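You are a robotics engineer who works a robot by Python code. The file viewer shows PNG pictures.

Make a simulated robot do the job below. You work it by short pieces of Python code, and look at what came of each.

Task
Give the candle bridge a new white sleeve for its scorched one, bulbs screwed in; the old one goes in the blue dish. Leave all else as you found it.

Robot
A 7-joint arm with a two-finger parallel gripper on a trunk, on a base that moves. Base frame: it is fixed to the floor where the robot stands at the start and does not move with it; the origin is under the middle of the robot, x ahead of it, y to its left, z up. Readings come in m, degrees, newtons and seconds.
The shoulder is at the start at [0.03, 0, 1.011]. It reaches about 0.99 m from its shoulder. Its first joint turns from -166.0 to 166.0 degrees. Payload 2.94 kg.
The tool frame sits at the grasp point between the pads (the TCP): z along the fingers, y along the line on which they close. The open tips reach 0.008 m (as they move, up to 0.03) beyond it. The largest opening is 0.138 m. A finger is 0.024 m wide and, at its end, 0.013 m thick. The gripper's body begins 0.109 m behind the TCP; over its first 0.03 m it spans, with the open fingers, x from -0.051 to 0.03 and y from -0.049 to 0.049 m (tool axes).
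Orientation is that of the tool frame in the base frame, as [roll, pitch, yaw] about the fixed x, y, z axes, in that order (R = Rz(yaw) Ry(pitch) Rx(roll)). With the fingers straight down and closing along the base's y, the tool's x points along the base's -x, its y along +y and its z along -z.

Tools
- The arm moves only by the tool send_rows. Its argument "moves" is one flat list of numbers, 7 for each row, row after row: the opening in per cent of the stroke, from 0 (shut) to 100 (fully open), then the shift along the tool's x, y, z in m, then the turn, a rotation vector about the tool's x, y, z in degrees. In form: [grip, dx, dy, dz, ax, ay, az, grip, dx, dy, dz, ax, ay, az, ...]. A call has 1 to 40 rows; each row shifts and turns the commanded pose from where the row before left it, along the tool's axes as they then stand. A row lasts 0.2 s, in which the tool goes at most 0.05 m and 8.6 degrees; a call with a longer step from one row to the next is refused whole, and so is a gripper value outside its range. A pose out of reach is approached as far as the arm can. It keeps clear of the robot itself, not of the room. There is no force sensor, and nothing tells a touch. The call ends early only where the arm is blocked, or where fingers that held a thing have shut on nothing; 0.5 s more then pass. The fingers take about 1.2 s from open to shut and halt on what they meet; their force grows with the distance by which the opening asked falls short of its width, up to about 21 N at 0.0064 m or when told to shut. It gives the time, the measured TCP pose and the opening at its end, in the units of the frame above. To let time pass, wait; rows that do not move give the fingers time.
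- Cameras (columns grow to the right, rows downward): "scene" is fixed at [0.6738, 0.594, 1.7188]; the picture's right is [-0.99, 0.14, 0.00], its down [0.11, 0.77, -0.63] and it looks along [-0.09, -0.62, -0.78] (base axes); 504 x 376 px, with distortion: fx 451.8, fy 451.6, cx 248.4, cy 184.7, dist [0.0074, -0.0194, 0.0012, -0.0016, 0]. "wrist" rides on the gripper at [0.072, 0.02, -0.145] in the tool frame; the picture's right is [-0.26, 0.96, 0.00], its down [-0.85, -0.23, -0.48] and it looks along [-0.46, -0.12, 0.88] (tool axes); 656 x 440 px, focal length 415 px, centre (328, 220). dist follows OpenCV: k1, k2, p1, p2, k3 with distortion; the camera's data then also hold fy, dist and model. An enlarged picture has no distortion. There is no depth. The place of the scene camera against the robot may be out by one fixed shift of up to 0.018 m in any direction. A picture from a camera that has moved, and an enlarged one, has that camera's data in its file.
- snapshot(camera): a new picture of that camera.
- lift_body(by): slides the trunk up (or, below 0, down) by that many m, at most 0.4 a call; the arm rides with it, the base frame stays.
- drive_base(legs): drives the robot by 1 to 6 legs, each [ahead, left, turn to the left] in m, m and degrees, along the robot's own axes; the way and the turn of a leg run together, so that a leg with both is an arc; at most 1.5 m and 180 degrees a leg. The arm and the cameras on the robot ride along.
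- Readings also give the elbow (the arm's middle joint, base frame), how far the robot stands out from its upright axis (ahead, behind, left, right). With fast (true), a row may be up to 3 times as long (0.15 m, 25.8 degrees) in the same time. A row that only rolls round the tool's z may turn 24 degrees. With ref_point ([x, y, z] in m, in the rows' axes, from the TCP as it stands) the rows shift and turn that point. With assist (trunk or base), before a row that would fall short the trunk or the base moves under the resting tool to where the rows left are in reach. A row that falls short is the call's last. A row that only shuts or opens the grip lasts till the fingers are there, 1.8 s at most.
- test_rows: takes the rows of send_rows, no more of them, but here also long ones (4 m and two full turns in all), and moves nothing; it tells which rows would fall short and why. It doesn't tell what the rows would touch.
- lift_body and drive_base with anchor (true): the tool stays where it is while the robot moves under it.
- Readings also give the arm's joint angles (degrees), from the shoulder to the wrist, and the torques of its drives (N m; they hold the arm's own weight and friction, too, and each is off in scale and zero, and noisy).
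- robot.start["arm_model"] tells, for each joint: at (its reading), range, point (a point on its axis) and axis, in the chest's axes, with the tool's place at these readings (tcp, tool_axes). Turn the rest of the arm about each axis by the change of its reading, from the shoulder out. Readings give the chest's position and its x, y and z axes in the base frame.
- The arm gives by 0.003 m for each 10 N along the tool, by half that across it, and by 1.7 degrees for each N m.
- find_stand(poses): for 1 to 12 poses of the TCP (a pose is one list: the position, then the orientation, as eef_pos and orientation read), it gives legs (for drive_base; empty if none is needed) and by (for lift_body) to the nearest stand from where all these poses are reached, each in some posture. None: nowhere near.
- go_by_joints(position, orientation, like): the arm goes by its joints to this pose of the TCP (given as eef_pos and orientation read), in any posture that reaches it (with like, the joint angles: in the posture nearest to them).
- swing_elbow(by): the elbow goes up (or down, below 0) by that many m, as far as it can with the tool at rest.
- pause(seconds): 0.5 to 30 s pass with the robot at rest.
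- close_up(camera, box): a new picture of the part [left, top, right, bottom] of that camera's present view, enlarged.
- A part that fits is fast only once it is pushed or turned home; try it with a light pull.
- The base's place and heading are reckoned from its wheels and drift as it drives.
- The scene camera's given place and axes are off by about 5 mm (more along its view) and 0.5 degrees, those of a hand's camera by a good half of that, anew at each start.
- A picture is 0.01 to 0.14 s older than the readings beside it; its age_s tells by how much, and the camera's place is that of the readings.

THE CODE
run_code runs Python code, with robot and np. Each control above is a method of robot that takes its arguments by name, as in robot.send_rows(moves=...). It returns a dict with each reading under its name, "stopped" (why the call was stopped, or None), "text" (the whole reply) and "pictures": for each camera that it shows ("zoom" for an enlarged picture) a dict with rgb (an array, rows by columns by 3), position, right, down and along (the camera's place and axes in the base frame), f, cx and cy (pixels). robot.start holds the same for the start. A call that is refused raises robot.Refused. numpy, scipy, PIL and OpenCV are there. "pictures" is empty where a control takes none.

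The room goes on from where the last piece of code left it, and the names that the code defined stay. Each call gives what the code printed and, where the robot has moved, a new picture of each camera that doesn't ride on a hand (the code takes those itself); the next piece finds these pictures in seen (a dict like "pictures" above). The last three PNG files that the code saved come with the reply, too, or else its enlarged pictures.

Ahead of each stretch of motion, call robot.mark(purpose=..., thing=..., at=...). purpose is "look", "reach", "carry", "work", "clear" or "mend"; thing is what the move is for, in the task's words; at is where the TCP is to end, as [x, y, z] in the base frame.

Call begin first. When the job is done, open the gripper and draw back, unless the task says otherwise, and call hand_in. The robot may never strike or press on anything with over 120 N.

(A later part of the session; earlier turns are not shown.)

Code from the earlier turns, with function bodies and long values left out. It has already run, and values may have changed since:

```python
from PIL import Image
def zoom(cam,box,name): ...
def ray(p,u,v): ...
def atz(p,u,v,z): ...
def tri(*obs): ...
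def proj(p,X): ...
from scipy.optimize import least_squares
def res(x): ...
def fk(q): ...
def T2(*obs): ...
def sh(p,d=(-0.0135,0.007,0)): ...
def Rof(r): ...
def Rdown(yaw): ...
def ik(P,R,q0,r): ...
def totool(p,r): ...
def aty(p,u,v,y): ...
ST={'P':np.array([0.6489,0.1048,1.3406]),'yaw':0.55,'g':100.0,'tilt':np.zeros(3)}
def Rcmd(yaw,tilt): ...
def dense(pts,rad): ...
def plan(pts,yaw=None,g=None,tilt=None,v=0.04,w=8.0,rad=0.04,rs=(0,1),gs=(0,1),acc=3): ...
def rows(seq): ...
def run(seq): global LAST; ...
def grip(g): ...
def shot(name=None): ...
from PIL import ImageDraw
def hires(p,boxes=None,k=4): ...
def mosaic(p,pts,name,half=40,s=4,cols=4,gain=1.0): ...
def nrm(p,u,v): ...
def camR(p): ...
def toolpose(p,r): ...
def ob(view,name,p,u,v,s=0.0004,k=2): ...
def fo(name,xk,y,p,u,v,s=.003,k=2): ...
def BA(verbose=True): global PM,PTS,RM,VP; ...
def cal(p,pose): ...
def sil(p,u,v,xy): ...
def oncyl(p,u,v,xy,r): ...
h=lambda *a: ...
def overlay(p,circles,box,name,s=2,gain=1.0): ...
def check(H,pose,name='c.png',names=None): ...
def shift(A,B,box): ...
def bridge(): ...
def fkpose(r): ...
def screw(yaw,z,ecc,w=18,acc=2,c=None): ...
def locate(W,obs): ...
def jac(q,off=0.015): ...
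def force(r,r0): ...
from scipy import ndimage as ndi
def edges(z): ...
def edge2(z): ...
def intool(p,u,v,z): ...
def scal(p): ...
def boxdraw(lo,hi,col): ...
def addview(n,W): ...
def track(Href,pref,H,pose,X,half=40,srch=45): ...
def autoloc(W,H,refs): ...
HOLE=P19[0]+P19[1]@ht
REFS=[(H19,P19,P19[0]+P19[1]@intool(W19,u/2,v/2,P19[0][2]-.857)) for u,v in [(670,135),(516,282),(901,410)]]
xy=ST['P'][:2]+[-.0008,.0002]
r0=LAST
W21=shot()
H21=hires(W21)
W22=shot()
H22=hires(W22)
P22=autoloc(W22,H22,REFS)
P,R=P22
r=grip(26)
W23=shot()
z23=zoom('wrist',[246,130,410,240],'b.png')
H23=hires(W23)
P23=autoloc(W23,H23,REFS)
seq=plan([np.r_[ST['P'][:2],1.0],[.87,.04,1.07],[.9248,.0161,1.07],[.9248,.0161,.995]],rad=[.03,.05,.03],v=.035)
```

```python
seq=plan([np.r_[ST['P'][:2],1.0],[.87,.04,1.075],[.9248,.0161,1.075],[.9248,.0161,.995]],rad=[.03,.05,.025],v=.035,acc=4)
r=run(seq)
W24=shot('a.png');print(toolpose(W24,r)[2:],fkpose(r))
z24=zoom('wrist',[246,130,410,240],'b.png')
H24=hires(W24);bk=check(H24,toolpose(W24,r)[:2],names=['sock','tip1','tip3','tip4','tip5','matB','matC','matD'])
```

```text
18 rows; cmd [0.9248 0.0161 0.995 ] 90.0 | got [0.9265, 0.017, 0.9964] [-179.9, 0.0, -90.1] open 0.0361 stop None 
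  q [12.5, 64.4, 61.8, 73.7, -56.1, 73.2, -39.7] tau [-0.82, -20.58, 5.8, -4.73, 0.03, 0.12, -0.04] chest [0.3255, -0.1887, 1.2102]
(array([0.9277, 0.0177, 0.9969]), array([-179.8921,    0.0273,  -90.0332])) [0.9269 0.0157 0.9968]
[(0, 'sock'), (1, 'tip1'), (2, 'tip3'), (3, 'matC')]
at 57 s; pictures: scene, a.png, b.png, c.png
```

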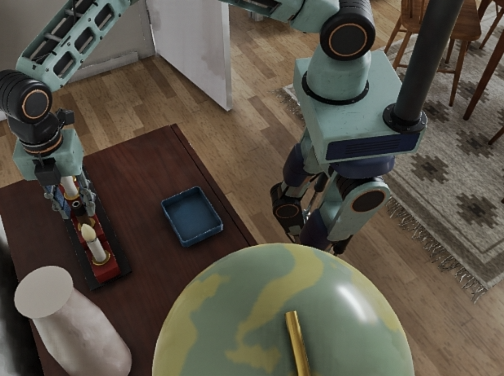

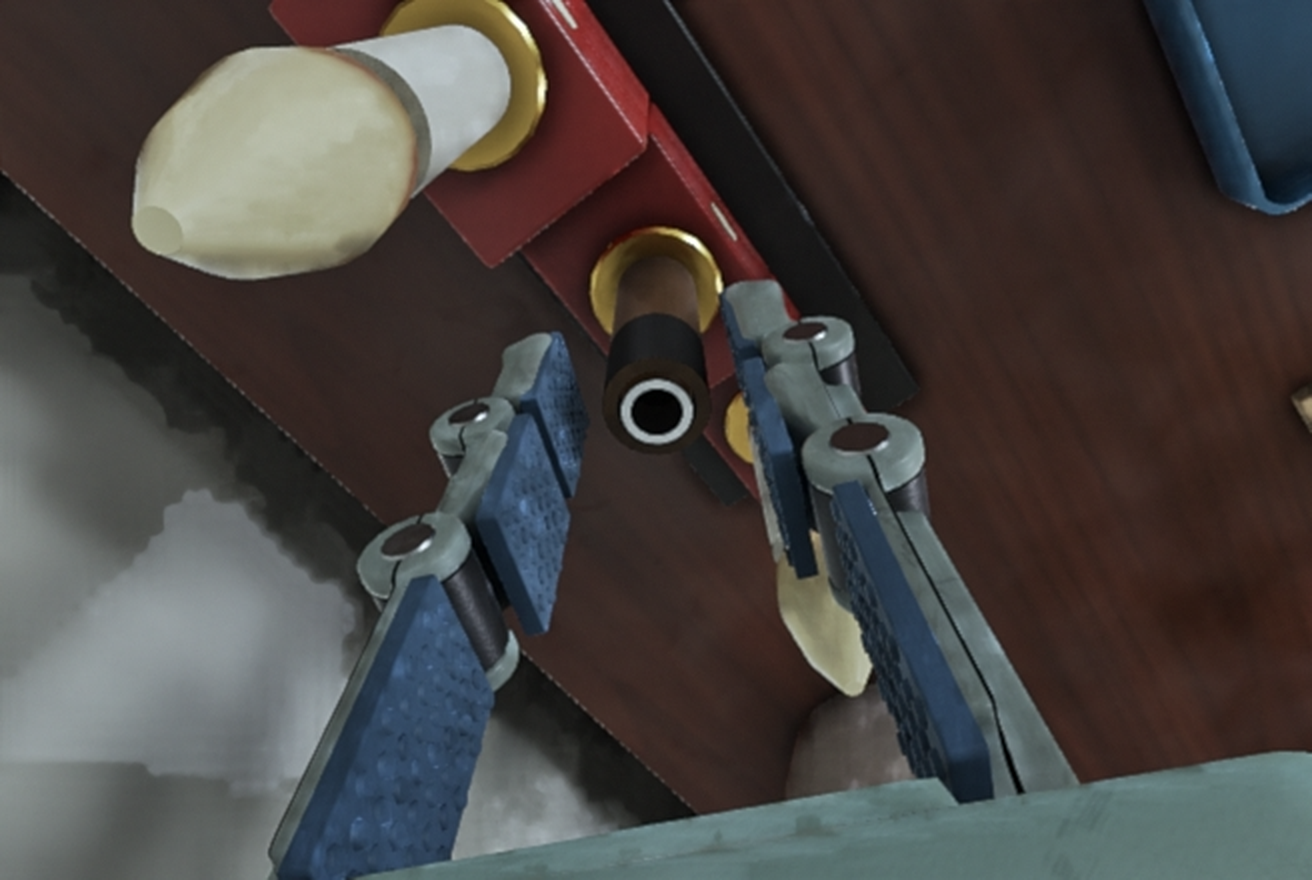

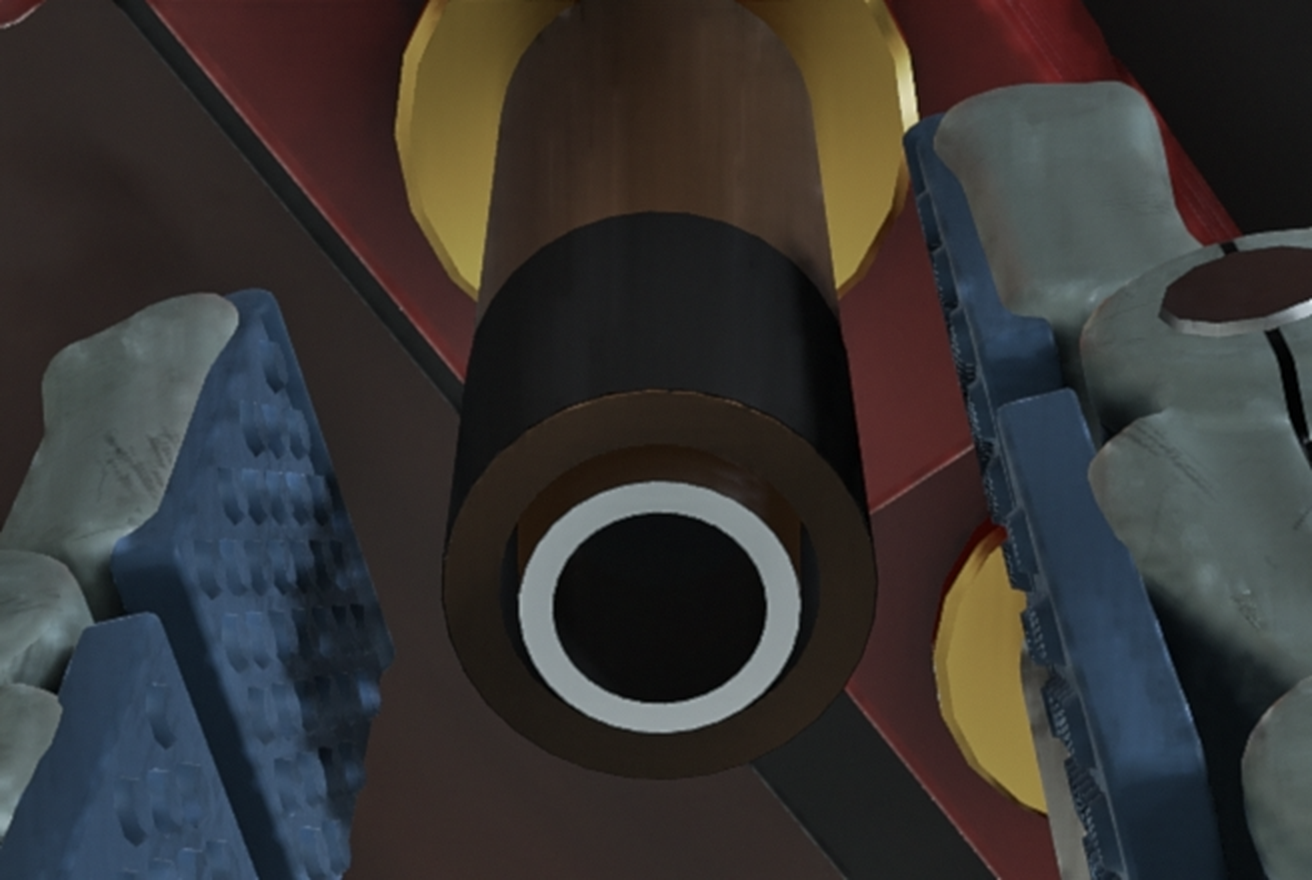

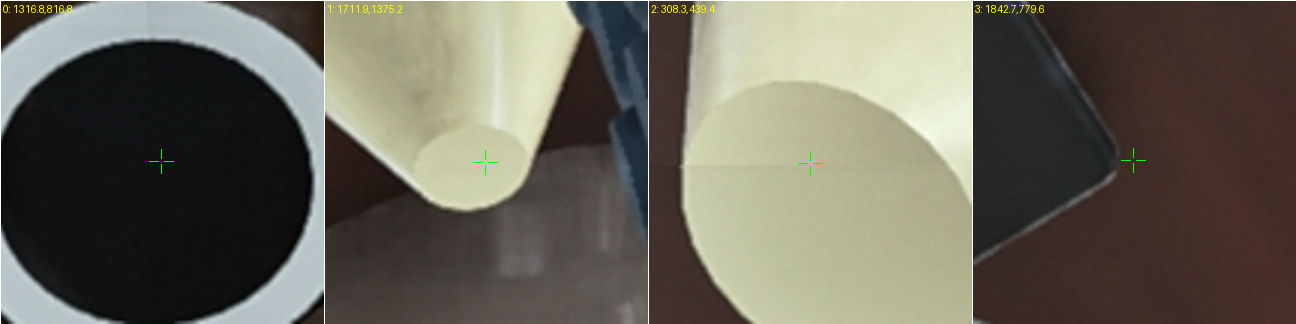

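```python
addview('24',W24);ob('24','sock',z24,660,608.5);ob('24','tip1',H24,*bk(1,471,168),.0005,1);ob('24','tip3',H24,*bk(2,835,227),.002,1);ob('24','matC',H24,*bk(3,1119,165),.002,1)
d=BA(False);P,R=VP['24'];print(d['m'],P,PTS['sock'],R.T@(PTS['sock']-P))
dl=PTS['sock']-P;dl[2]=0;assert np.linalg.norm(dl)<.0025
Pn=ST['P']+.8*dl
r=run([dict(ST,P=Pn,g=21),dict(ST,P=Pn,g=12.5)]);r0=r
robot.mark(purpose='carry',thing='scorched sleeve (off its tube, to the blue dish)',at=[0.71,-0.016,0.928])
r=run(plan([Pn+[0,0,.012]],v=.005,acc=2));print(force(r,r0))
z25=zoom('wrist',[246,110,410,220],'b.png');bridge()
```

```text
[-0.001  -0.0002 -0.0002 -0.0015 -0.0029 -0.0066] [0.9267 0.0166 0.9971] [0.9253 0.0164 0.9959] [0.0002 0.0014 0.0012]
2 rows; cmd [0.9237 0.0159 0.995 ] 90.0 | got [0.9263, 0.0176, 0.9973] [-179.9, 0.0, -90.1] open 0.0201 stop None 
  q [12.6, 64.2, 61.8, 74.3, -56.0, 73.0, -39.4] tau [-0.13, -21.1, 5.79, -4.36, -0.01, 0.04, 0.07] chest [0.3255, -0.1887, 1.2102]
5 rows; cmd [0.9237 0.0159 1.007 ] 90.0 | got [0.9237, 0.0168, 1.0103] [180.0, 0.0, -90.1] open 0.0201 stop None 
  q [12.7, 63.2, 62.3, 73.9, -55.2, 74.0, -39.9] tau [-0.47, -21.26, 5.55, -4.32, 0.01, 0.25, 0.04] chest [0.3255, -0.1887, 1.2102]
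(array([ 0.5,  0.4, -0.3]), array([-0.48, -0.12, -0.15, -0.08, -0.02,  0.01, -0.03]))
bulb1 (array([-0.0784,  0.1975], dtype=float32), 0.98); ring1 (array([-0.1771,  0.0247], dtype=float32), 0.942); corner (array([-0.2123,  0.4024], dtype=float32), 0.918); vase (array([0.0866, 0.071 ], dtype=float32), 1.0); dish (array([-0.686,  0.397], dtype=float32), 0.882); (px, 0.65 mm each)
at 59 s; pictures: scene, b.png
```

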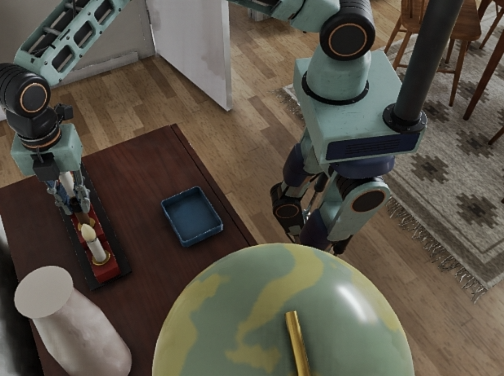

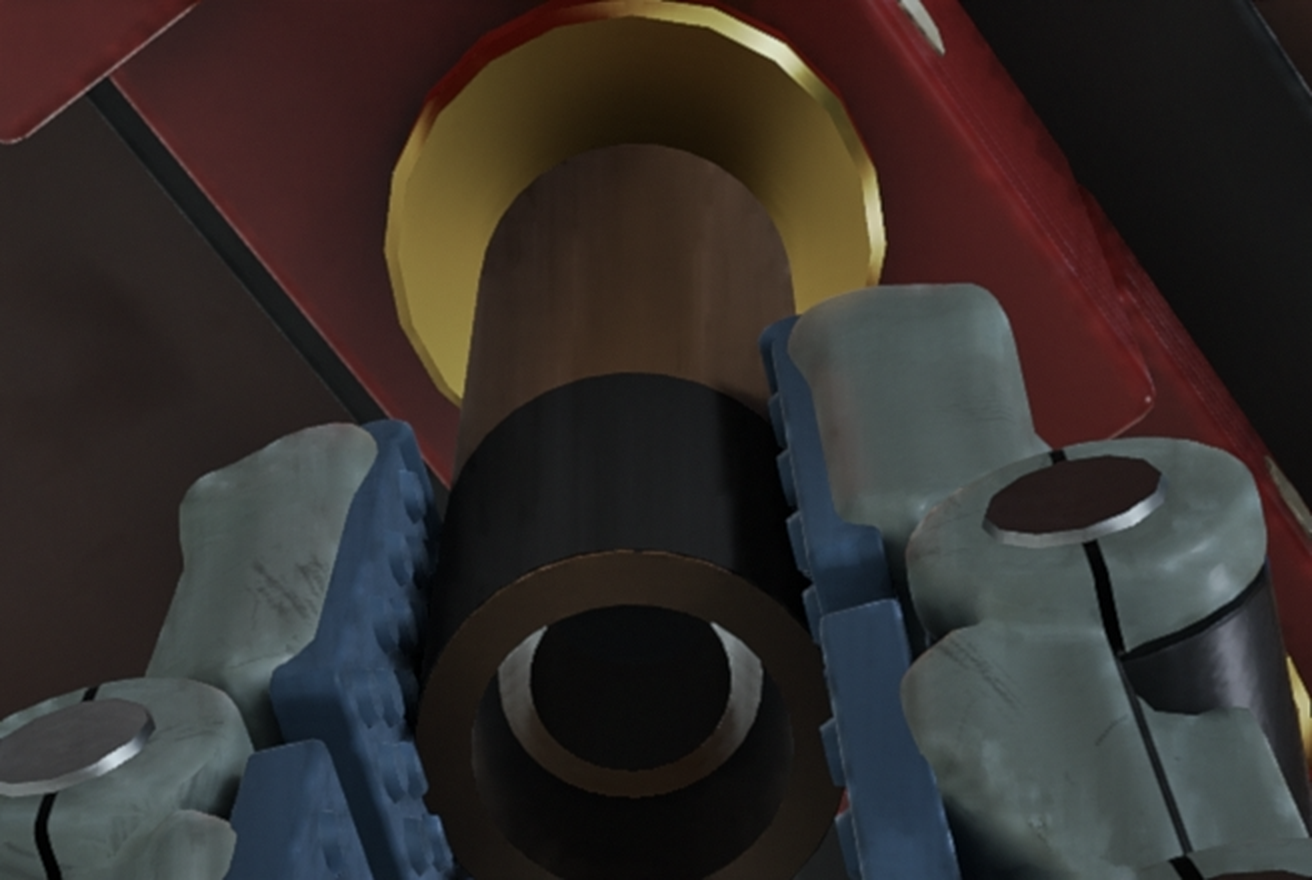

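```python
robot.mark(purpose='carry',thing='scorched sleeve (to the blue dish)',at=[0.71,-0.016,0.928])
s1=plan([[.9240,.0160,1.012],[.9240,.0160,1.112],[.7090,-.0165,1.04],[.7090,-.0165,.932]],rad=[.002,.028,.05],v=.026,acc=4)
print(len(s1),robot.test_rows(moves=rows(s1))['text'])
r=run(s1);r0=r
W26=shot('a.png');print(toolpose(W26,r)[2:],fkpose(r))
zs26=zoom('scene',[150,175,240,255],'b.png');bridge()
```

```text
20 every row is in reach
20 rows; cmd [ 0.709  -0.0165  0.932 ] 90.0 | got [0.7081, -0.0132, 0.9319] [-179.9, 0.0, -90.1] open 0.0201 stop None 
  q [23.8, 50.3, 60.6, 124.2, -64.8, 47.8, -9.6] tau [-0.62, -13.6, 4.57, -3.41, -0.06, -0.03, 0.06] chest [0.3255, -0.1887, 1.2104]
(array([ 0.708 , -0.0128,  0.931 ]), array([-179.9325,    0.0929,  -90.0447])) [ 0.7078 -0.0145  0.9312]
bulb1 (array([-0.1114,  0.5507], dtype=float32), 0.941); ring1 (array([-0.3496, -0.2136], dtype=float32), 0.922); corner (array([-0.5121,  0.2657], dtype=float32), 0.909); vase (array([0.0856, 0.0785], dtype=float32), 1.0); dish (array([-1.4516,  0.3724], dtype=float32), 0.724); (px, 0.65 mm each)
at 63 s; pictures: scene, a.png, b.png
```

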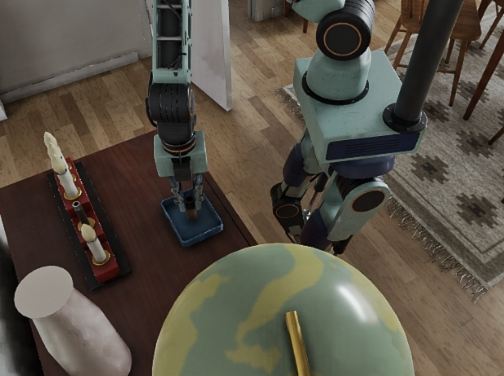

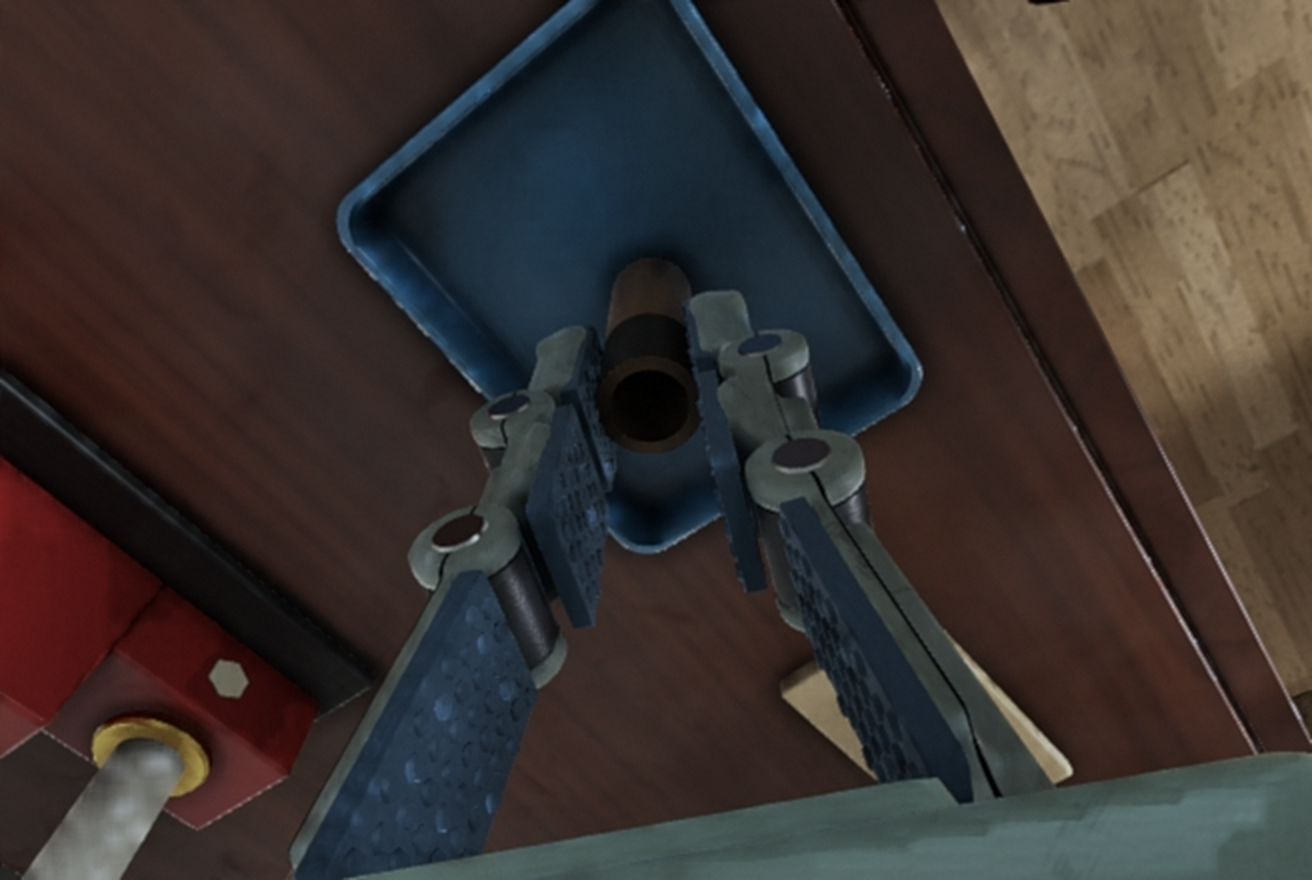

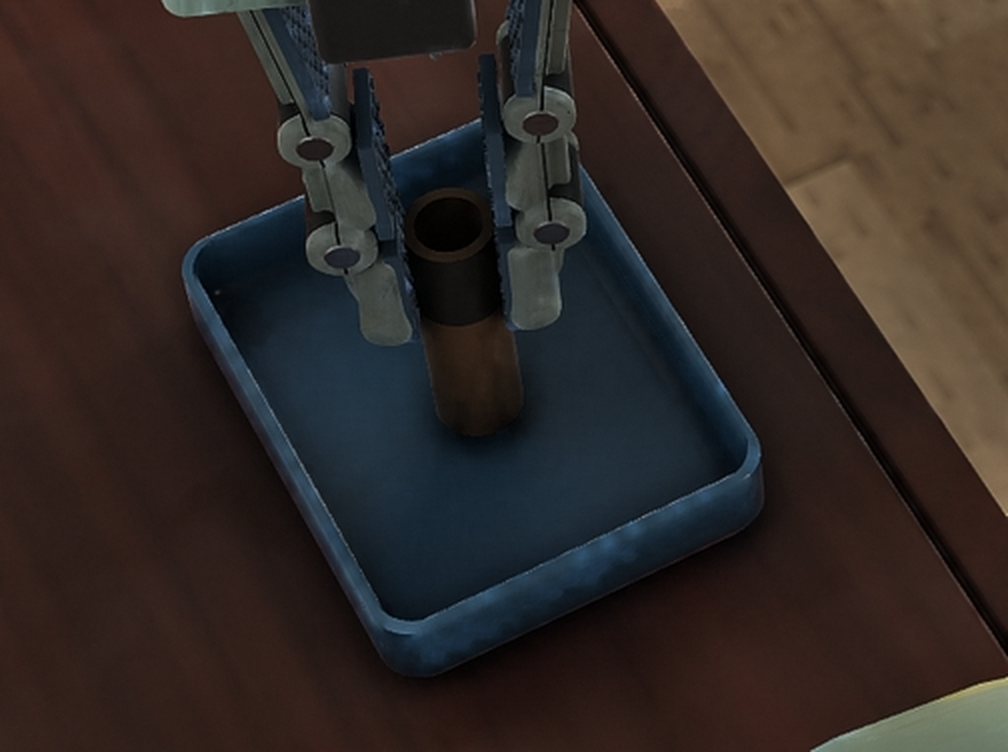

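```python
for dz in (.003,.0013,.0013,.0013,.0013):
    r=run([dict(ST,P=ST['P']-[0,0,dz])]);F=force(r,r0)[0];print(F)
    if F[2]>2.2:break
assert F[2]>2.2
robot.mark(purpose='clear',thing='scorched sleeve (left in the blue dish)',at=[0.709,-0.014,0.99])
r=grip(26)
W27=shot('a.png');zs27=zoom('scene',[150,175,240,255],'b.png');zoom('scene',[40,170,150,290],'c.png')
```

```text
1 rows; cmd [ 0.709  -0.0165  0.929 ] 90.0 | got [0.7087, -0.0141, 0.929] [-180.0, 0.1, -90.2] open 0.0201 stop None 
  q [23.6, 50.5, 60.3, 124.0, -65.0, 47.7, -9.6] tau [-0.69, -13.53, 4.63, -2.83, -0.04, -0.06, 0.06] chest [0.3255, -0.1887, 1.2104]
[ 0.3 -0.1  0.6]
1 rows; cmd [ 0.709  -0.0165  0.9277] 90.0 | got [0.7093, -0.0138, 0.928] [179.9, 0.2, -90.2] open 0.0201 stop None 
  q [23.5, 50.6, 60.1, 124.0, -65.2, 47.5, -9.4] tau [-0.49, -13.63, 4.7, -3.05, 0.0, 0.0, 0.02] chest [0.3256, -0.1887, 1.2104]
[ 0.4  0.1 -0.3]
1 rows; cmd [ 0.709  -0.0165  0.9264] 90.0 | got [0.71, -0.0134, 0.9282] [179.9, 0.2, -90.2] open 0.0201 stop None 
  q [23.4, 50.7, 59.9, 124.0, -65.4, 47.4, -9.3] tau [-0.6, -13.58, 4.66, -2.86, -0.02, -0.01, 0.04] chest [0.3256, -0.1887, 1.2104]
[0.4 0.  0.1]
1 rows; cmd [ 0.709  -0.0165  0.9251] 90.0 | got [0.7086, -0.0136, 0.9261] [179.9, 0.2, -90.2] open 0.0201 stop None 
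  q [23.3, 50.8, 59.8, 124.0, -65.5, 47.4, -9.2] tau [-0.55, -14.27, 4.74, -3.03, 0.05, 0.1, 0.0] chest [0.3255, -0.1887, 1.2104]
[ 0.7  0.4 -1.7]
1 rows; cmd [ 0.709  -0.0165  0.9238] 90.0 | got [0.7086, -0.0137, 0.926] [-179.9, 0.2, -90.1] open 0.0201 stop None 
  q [23.4, 50.8, 59.8, 124.1, -65.6, 47.3, -9.2] tau [0.53, -13.49, 3.6, -2.13, -0.05, 0.27, -0.05] chest [0.3254, -0.1887, 1.2104]
[0.4 1.2 2.4]
1 rows; cmd [ 0.709  -0.0165  0.9238] 90.0 | got [0.7091, -0.0152, 0.9254] [-179.9, 0.3, -90.1] open 0.0356 stop None 
  q [23.4, 50.8, 59.6, 124.2, -65.8, 47.0, -9.1] tau [-0.39, -14.05, 4.58, -2.89, 0.03, 0.09, 0.02] chest [0.3255, -0.1887, 1.2103]
at 67 s; pictures: scene, a.png, b.png, c.png
```

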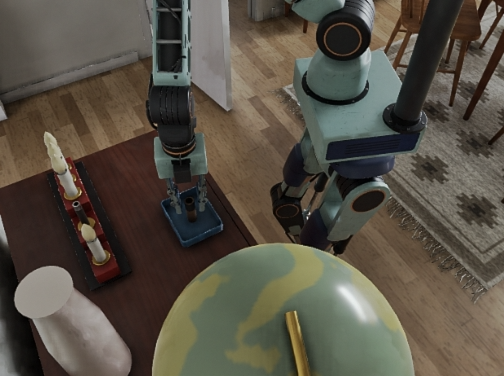

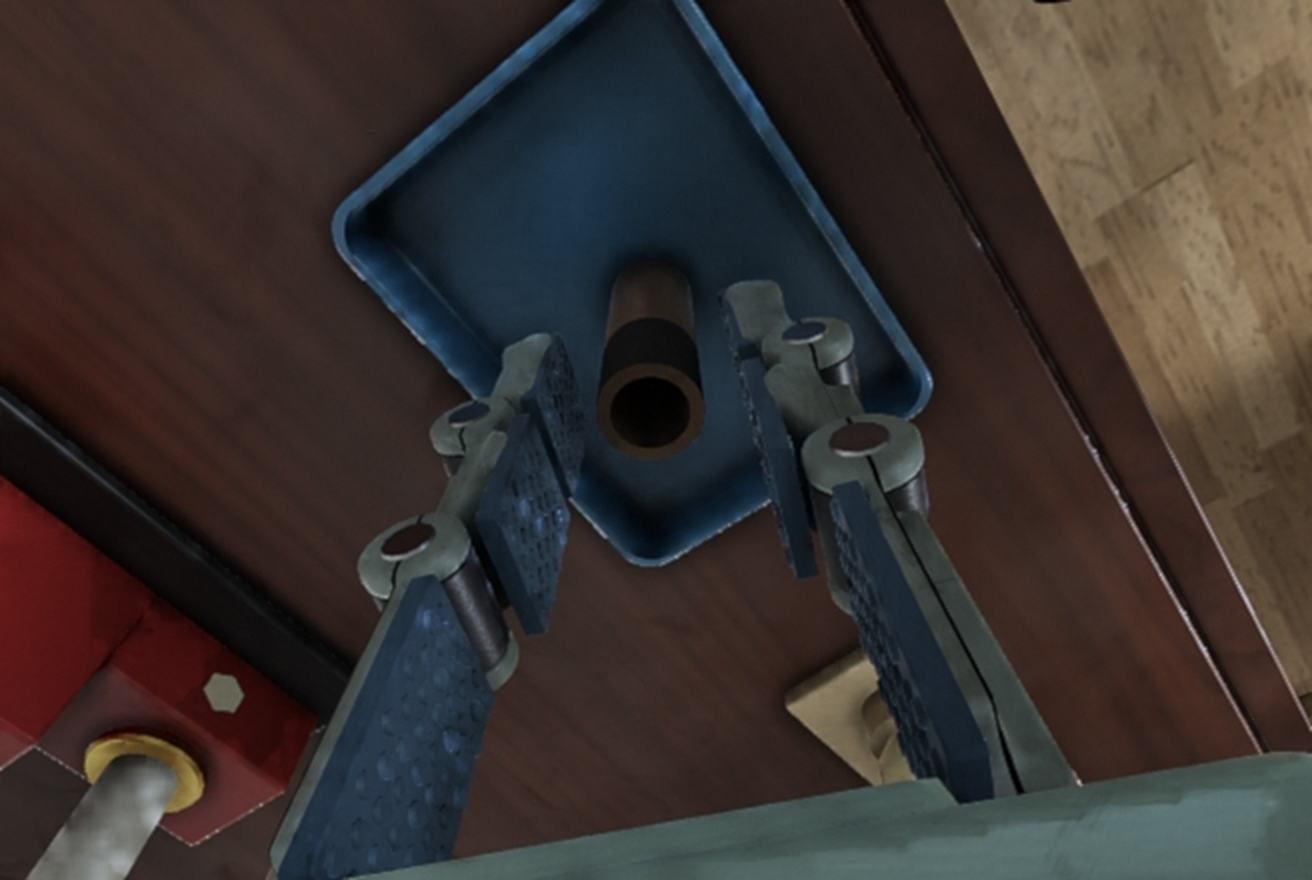

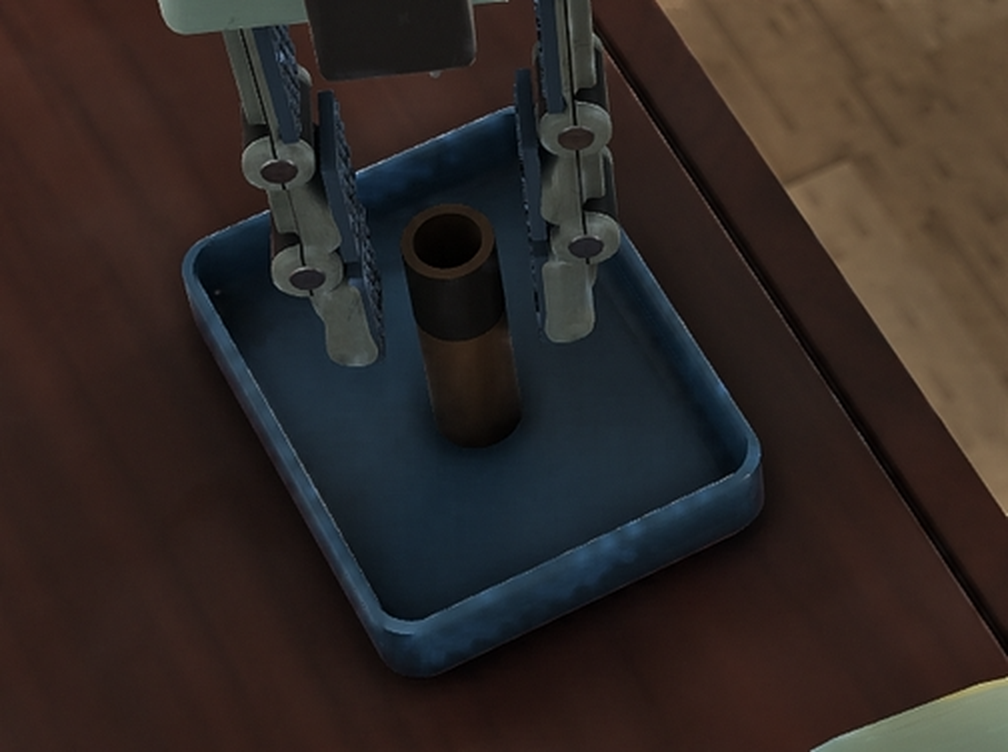

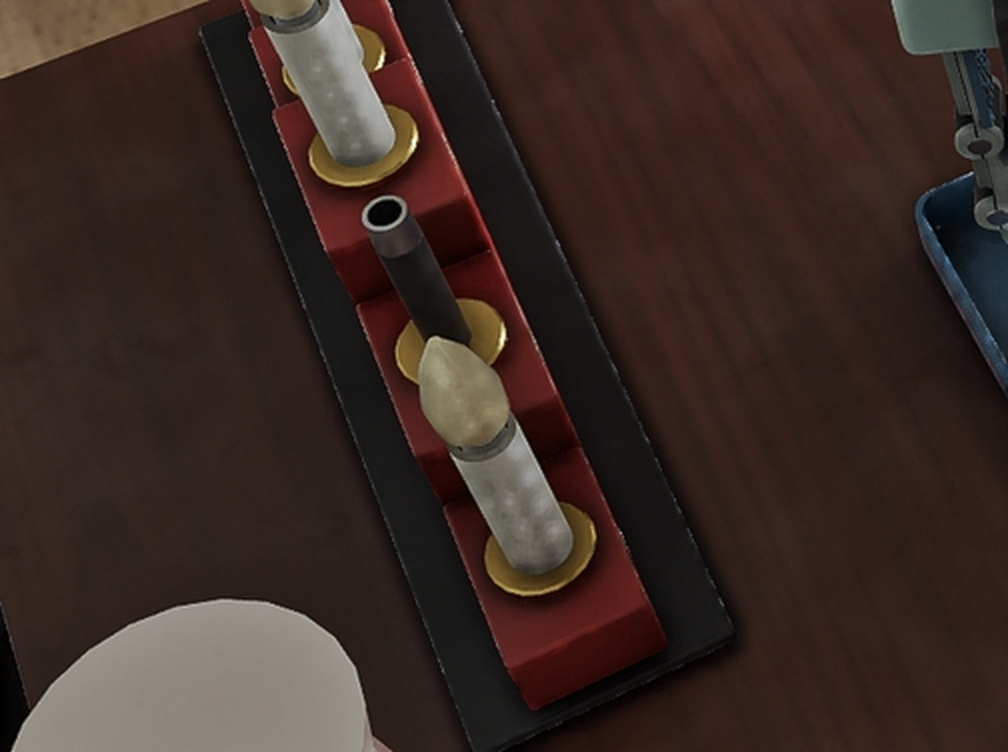

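```python
robot.mark(purpose='reach',thing='new white sleeve',at=[0.6385,0.203,0.929])
seq=plan([np.r_[ST['P'][:2],1.005],[.6378,.2008,1.005],[.6378,.2008,.928]],tilt=[10,0,0],rad=.03,rs=(.2,.65),v=.032,acc=4)
t=robot.test_rows(moves=rows(seq))['text'];print(t);assert t.startswith('every')
r=run(seq)
W28=shot('a.png');print(toolpose(W28,r)[2:],fkpose(r))
z28=zoom('wrist',[246,130,410,240],'b.png')
H28=hires(W28);P28=autoloc(W28,H28,REFS)
```

```text
every row is in reach
16 rows; cmd [0.6378 0.2008 0.928 ] 90.0 | got [0.6387, 0.2025, 0.9293] [180.0, 9.9, -90.2] open 0.0356 stop None 
  q [-5.4, 54.4, 58.1, 113.8, -65.1, 41.3, 11.3] tau [-0.31, -16.0, 5.33, -3.29, -0.02, -0.26, 0.08] chest [0.3249, -0.1889, 1.2113]
(array([0.6378, 0.2032, 0.9286]), array([179.8697,   9.8378, -90.0644])) [0.6379 0.2022 0.9307]
scores [None, 0.85, 0.94]
locate [0.6386 0.2019 0.9302] d [ 0.0004 -0.0008  0.0006  0.0002  0.0005 -0.0018] res [ 0.  -1.5 -0.2  1.7]
at 70 s; pictures: scene, a.png, b.png
```

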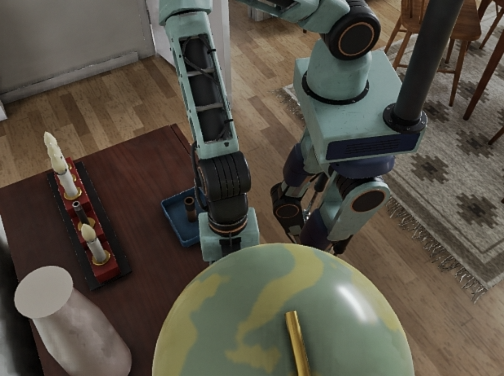

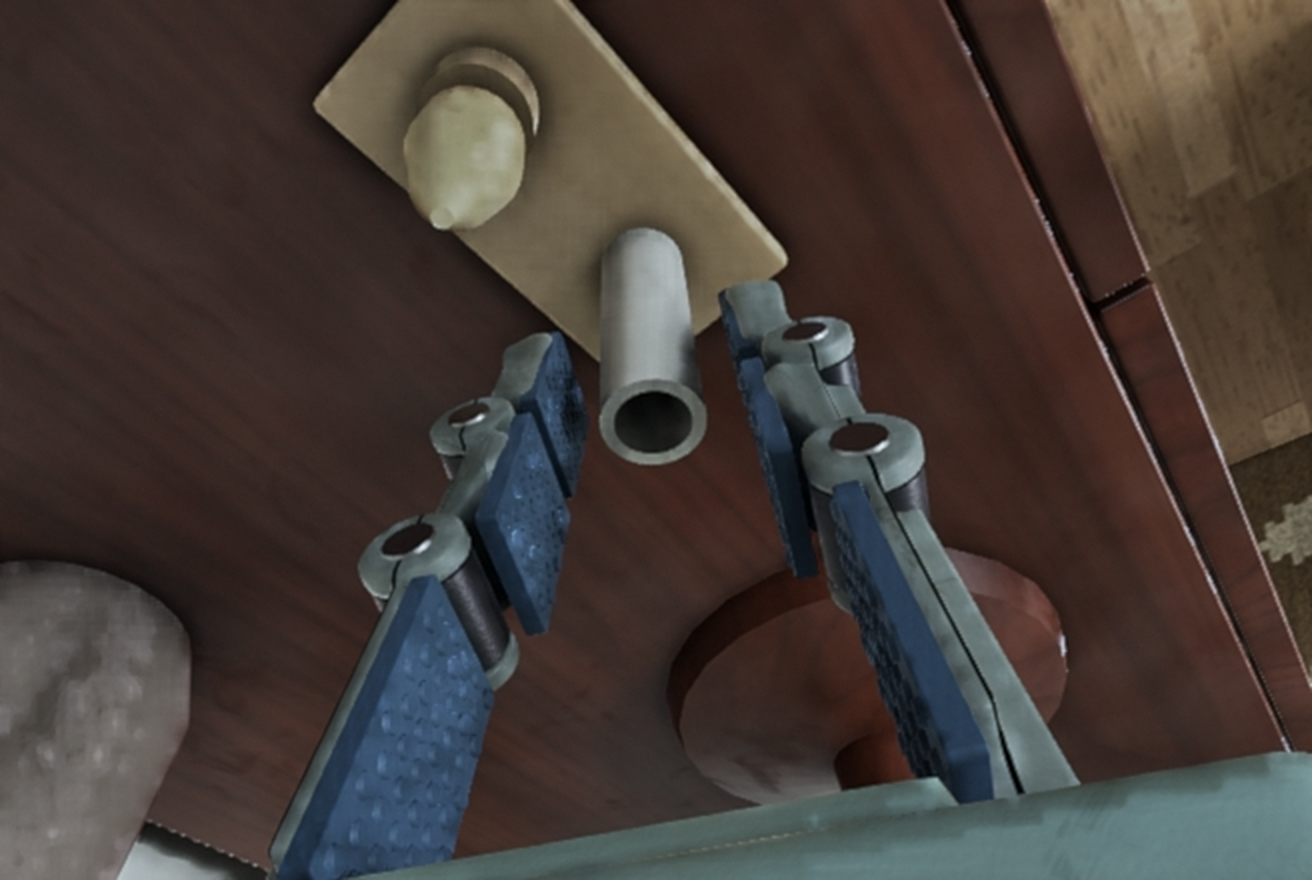

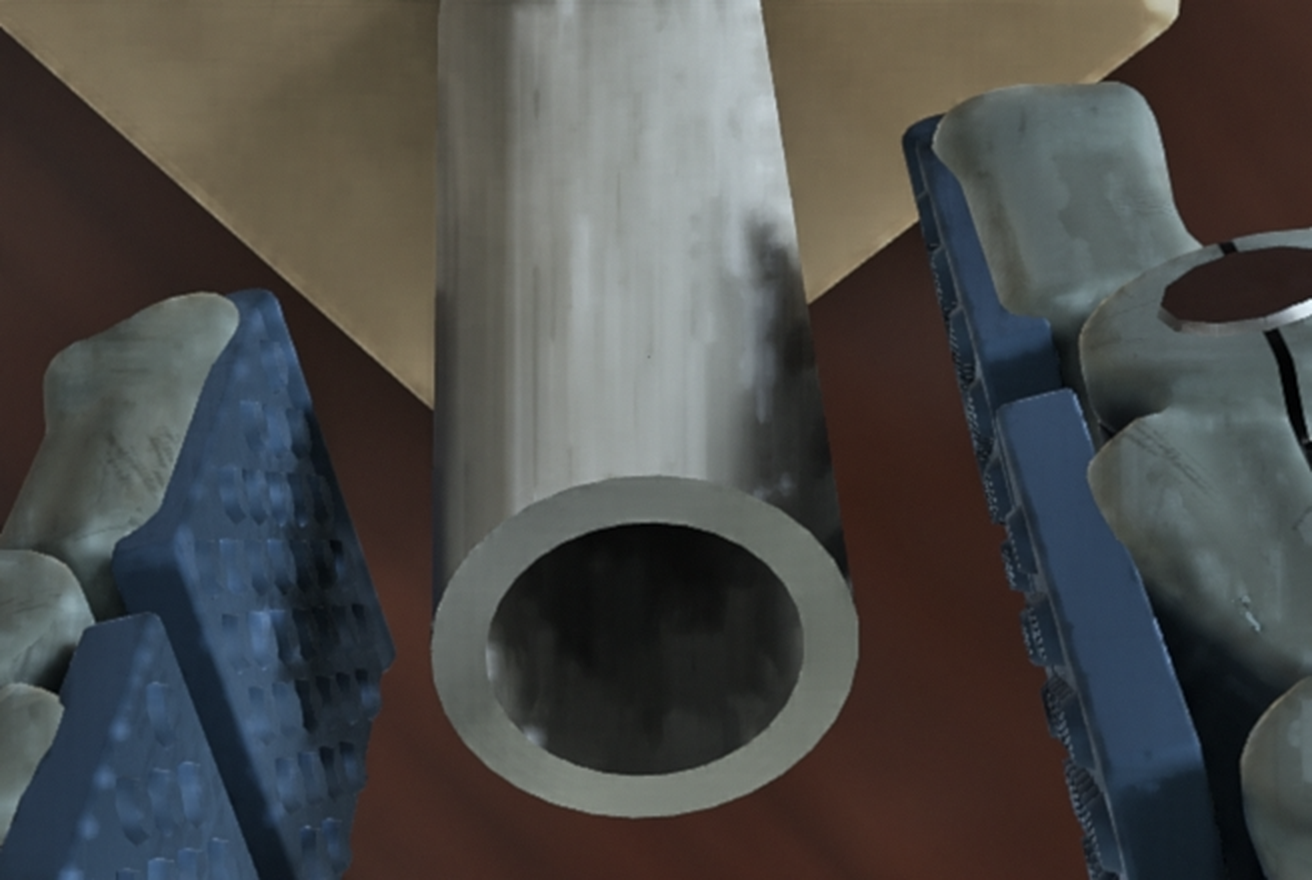

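```python
P,R=P28;top=atz(cal(z28,P28),645/2,652/2,PTS['sl'][2]);topT=R.T@(top-P);axT=R.T@[0,0,-1];print(top,topT,axT)
assert abs(topT[1])<.0012
def toolcam(p): return cal(p,(np.zeros(3),np.eye(3)))
def edgefit(p,model,x0,prior,srch=6,iters=3,show=None):
    I=ndi.gaussian_filter(p['rgb'].astype(np.float32),(.8,.8,0));x=np.array(x0,float)
    for it in range(iters):
        X,Tn=model(x);uv=proj(p,X);t=proj(p,X+1e-4*Tn)-uv;n=np.c_[-t[:,1],t[:,0]];n/=np.linalg.norm(n,axis=1)[:,None]
        s=np.arange(-srch,srch+.01,.125);Q=uv[:,None]+n[:,None]*s[None,:,None]-.5
        pr=np.stack([ndi.map_coordinates(I[:,:,c],[Q[...,1],Q[...,0]],order=3,mode='nearest') for c in range(3)],-1)
        g=np.linalg.norm(np.gradient(pr,axis=1),axis=2);E=uv+n*s[g.argmax(1)][:,None]
        f=lambda y:np.r_[((proj(p,model(y)[0])-E)*n).sum(1)/.4,(y-x0)/prior]
        o=least_squares(f,x,x_scale=np.array(prior),loss='cauchy');x=o.x;srch=max(2.5,srch/2)
    print('fit',x,'med',np.median(np.abs(o.fun[:len(E)]))*.4)
    if show:
        l,t_=np.floor(E.min(0)-25).astype(int);r_,b=np.ceil(E.max(0)+25).astype(int)
        J=Image.fromarray(p['rgb']).crop((l,t_,r_,b));J=J.resize((J.width*2,J.height*2),Image.BICUBIC);dd=ImageDraw.Draw(J)
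        for u,v in (proj(p,model(x)[0])-[l,t_])*2: dd.ellipse([u-1,v-1,u+1,v+1],fill='lime')
        J.save(show)
    return x
def arc(c,a,r,toward,a0,a1,n):
    e1=toward-c;e1=e1-(e1@a)*a;e1/=np.linalg.norm(e1);e2=np.cross(a,e1);t=np.radians(np.linspace(a0,a1,n))[:,None]
    return c+r*(np.cos(t)*e1+np.sin(t)*e2),-np.sin(t)*e1+np.cos(t)*e2
def sleeve_model(x):
    c=x[:3];a=np.array([x[3],x[4],1.]);a/=np.linalg.norm(a)
    A=[arc(c,a,x[5],PM,-60,60,20),arc(c,a,x[5],PM,120,240,20),arc(c,a,x[6],PM,0,350,36),arc(c+x[7]*a,a,x[5],PM,-80,80,40)]
    return np.vstack([k[0] for k in A]),np.vstack([k[1] for k in A])
xs=edgefit(toolcam(H28),sleeve_model,np.r_[topT,axT[:2]/axT[2],.0107,.008,.07],[.002,.002,.0001,.002,.002,.0005,.0005,.002],srch=8,show='a.png')
robot.mark(purpose='reach',thing='new white sleeve',at=[0.6385,0.203,0.929])
r=grip(12);r0=r
robot.mark(purpose='carry',thing='new white sleeve (onto the bare tube of the candle bridge)',at=[0.9253,0.013,0.997])
r=run(plan([ST['P']+[0,0,.030]],v=.012,acc=2));print(force(r,r0))
W29=shot('b.png');H29=hires(W29);P29=autoloc(W29,H29,REFS)
xs2=edgefit(toolcam(H29),sleeve_model,xs,[.002,.002,.0002,.02,.02,1e-5,1e-5,1e-5],srch=10,show='c.png')
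```

```text
[0.6389 0.206  0.9266] [-0.0035 -0.0003  0.0043] [ 0.1716 -0.0016  0.9852]
fit [-0.0036 -0.0003  0.0043  0.1752  0.0003  0.0108  0.008   0.0701] med 0.12294305790729179
1 rows; cmd [0.6378 0.2008 0.928 ] 90.0 | got [0.6395, 0.2011, 0.9294] [180.0, 9.9, -90.2] open 0.0197 stop None 
  q [-5.2, 54.3, 58.0, 114.0, -65.1, 41.2, 11.4] tau [-0.1, -15.94, 5.24, -3.12, -0.05, -0.39, 0.03] chest [0.325, -0.1891, 1.2113]
5 rows; cmd [0.6378 0.2008 0.958 ] 90.0 | got [0.6372, 0.2007, 0.9599] [180.0, 9.9, -90.2] open 0.0197 stop None 
  q [-3.2, 51.6, 61.6, 114.1, -60.9, 43.8, 8.8] tau [-0.81, -14.73, 5.31, -4.33, 0.03, -0.18, -0.03] chest [0.325, -0.189, 1.2113]
(array([-0. ,  0.4, -0.4]), array([-0.84,  1.33,  0.12, -1.24,  0.07,  0.11, -0.06]))
scores [None, 0.87, 0.95]
locate [0.6378 0.2006 0.9604] d [ 0.0005 -0.0006  0.0007  0.0001  0.0003 -0.0016] res [-0.  -1.5 -0.2  1.7]
fit [-0.0046  0.      0.0045  0.1742 -0.0032  0.0108  0.008   0.0701] med 0.12782644033977722
at 72 s; pictures: scene, a.png, b.png, c.png
```

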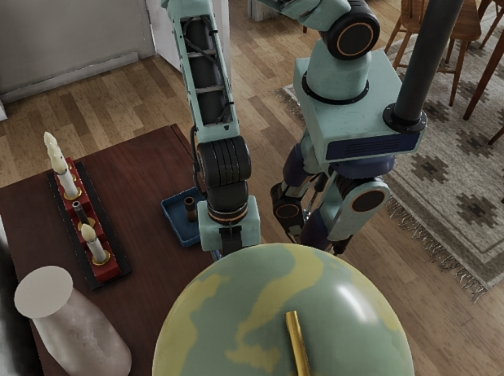

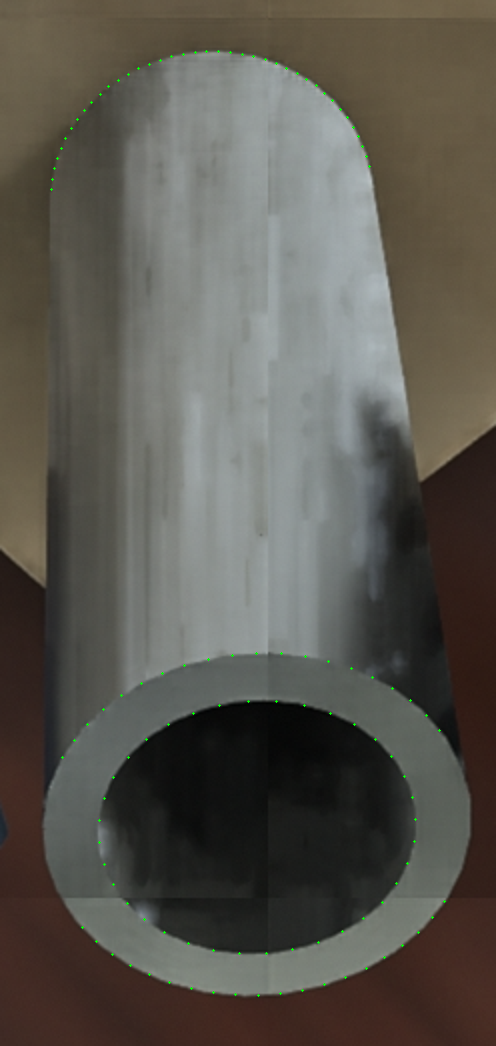

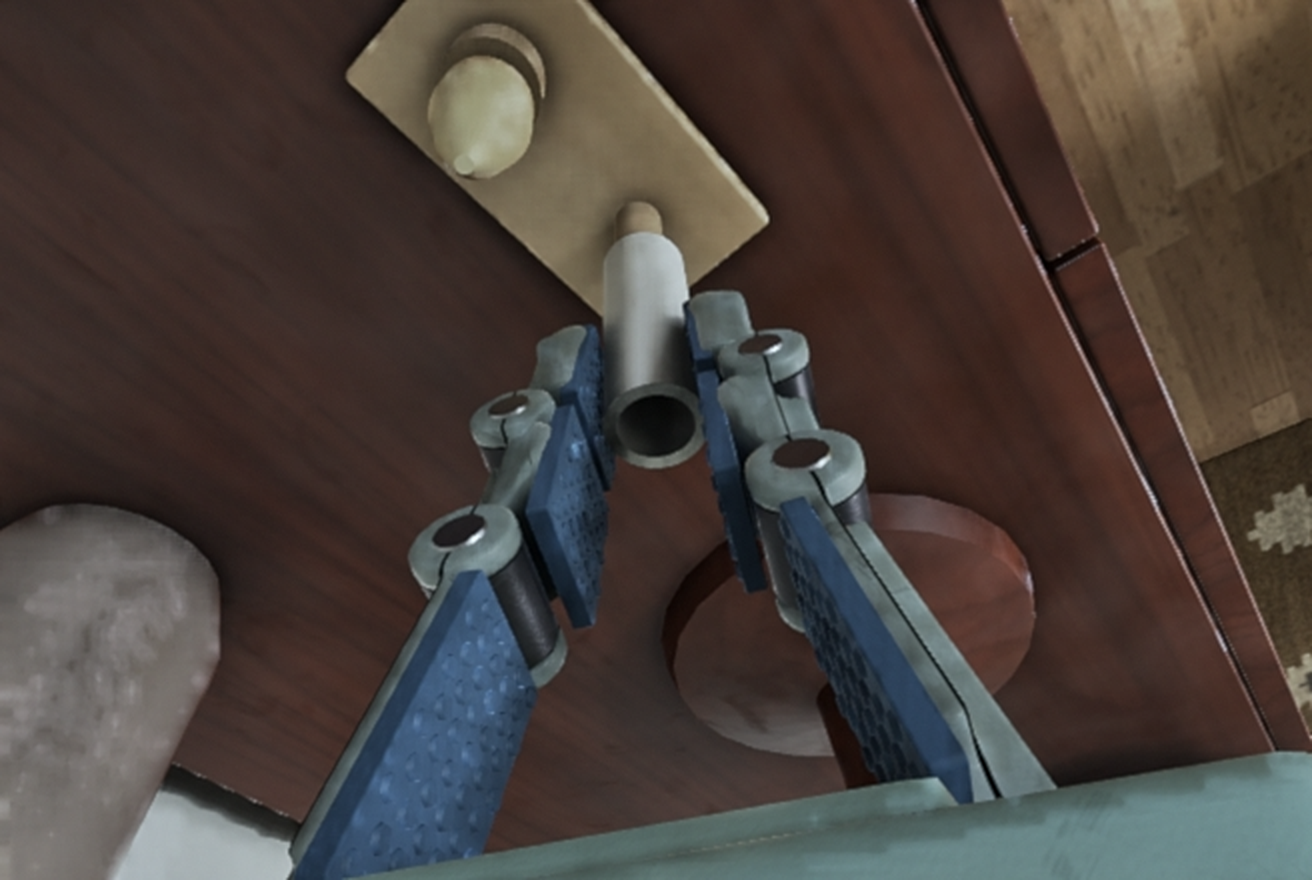

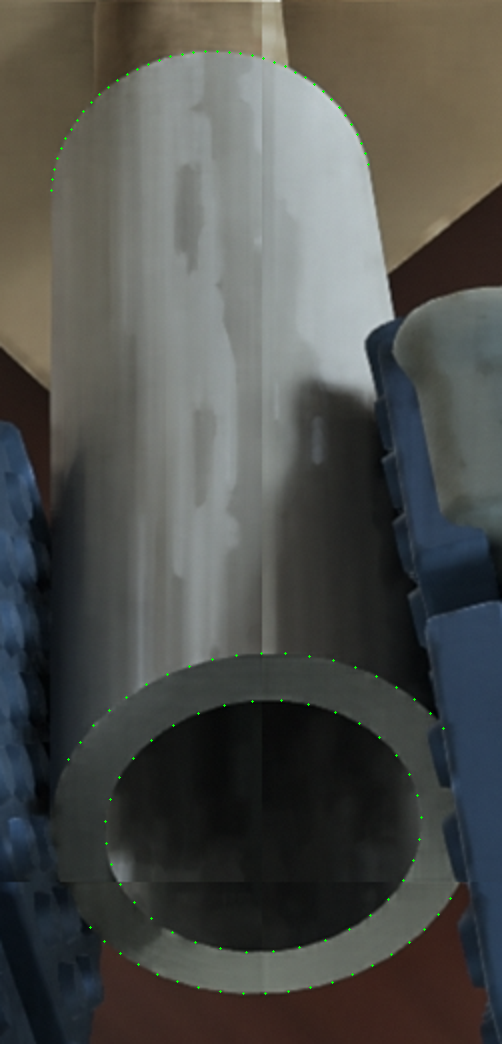

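```python
seq=plan([np.r_[ST['P'][:2],1.03],[.86,.04,1.118],[.9238,.0105,1.118],[.9238,.0105,1.090]],rad=[.025,.04,.014],v=.032,acc=4)
t=robot.test_rows(moves=rows(seq))['text'];print(t);assert t.startswith('every')
r=run(seq)
W30=shot('a.png');print(toolpose(W30,r)[2:],fkpose(r));H30=hires(W30)
z30=zoom('wrist',[240,75,404,185],'b.png')
bk=check(H30,toolpose(W30,r)[:2],names=['sock','tip1','tip3','tip4','tip5','matB','matC','matD'])
xs3=edgefit(toolcam(H30),sleeve_model,xs2,[.002,.002,.0002,.02,.02,1e-5,1e-5,1e-5],srch=4)
```

```text
every row is in reach
18 rows; cmd [0.9238 0.0105 1.09  ] 90.0 | got [0.9251, 0.0093, 1.0913] [-179.9, 9.9, -90.2] open 0.0197 stop None 
  q [21.6, 60.2, 72.5, 74.5, -49.5, 76.0, -44.4] tau [-0.09, -19.89, 6.68, -4.77, 0.29, -0.09, -0.03] chest [0.325, -0.1892, 1.2117]
(array([0.9254, 0.01  , 1.0897]), array([-179.9964,    9.9022,  -90.1418])) [0.9239 0.0093 1.091 ]
[(0, 'sock'), (1, 'tip1'), (2, 'tip3'), (3, 'matC')]
fit [-0.0046  0.      0.0044  0.1751 -0.004   0.0108  0.008   0.0701] med 0.1247555029729339
at 76 s; pictures: scene, a.png, b.png, c.png
```

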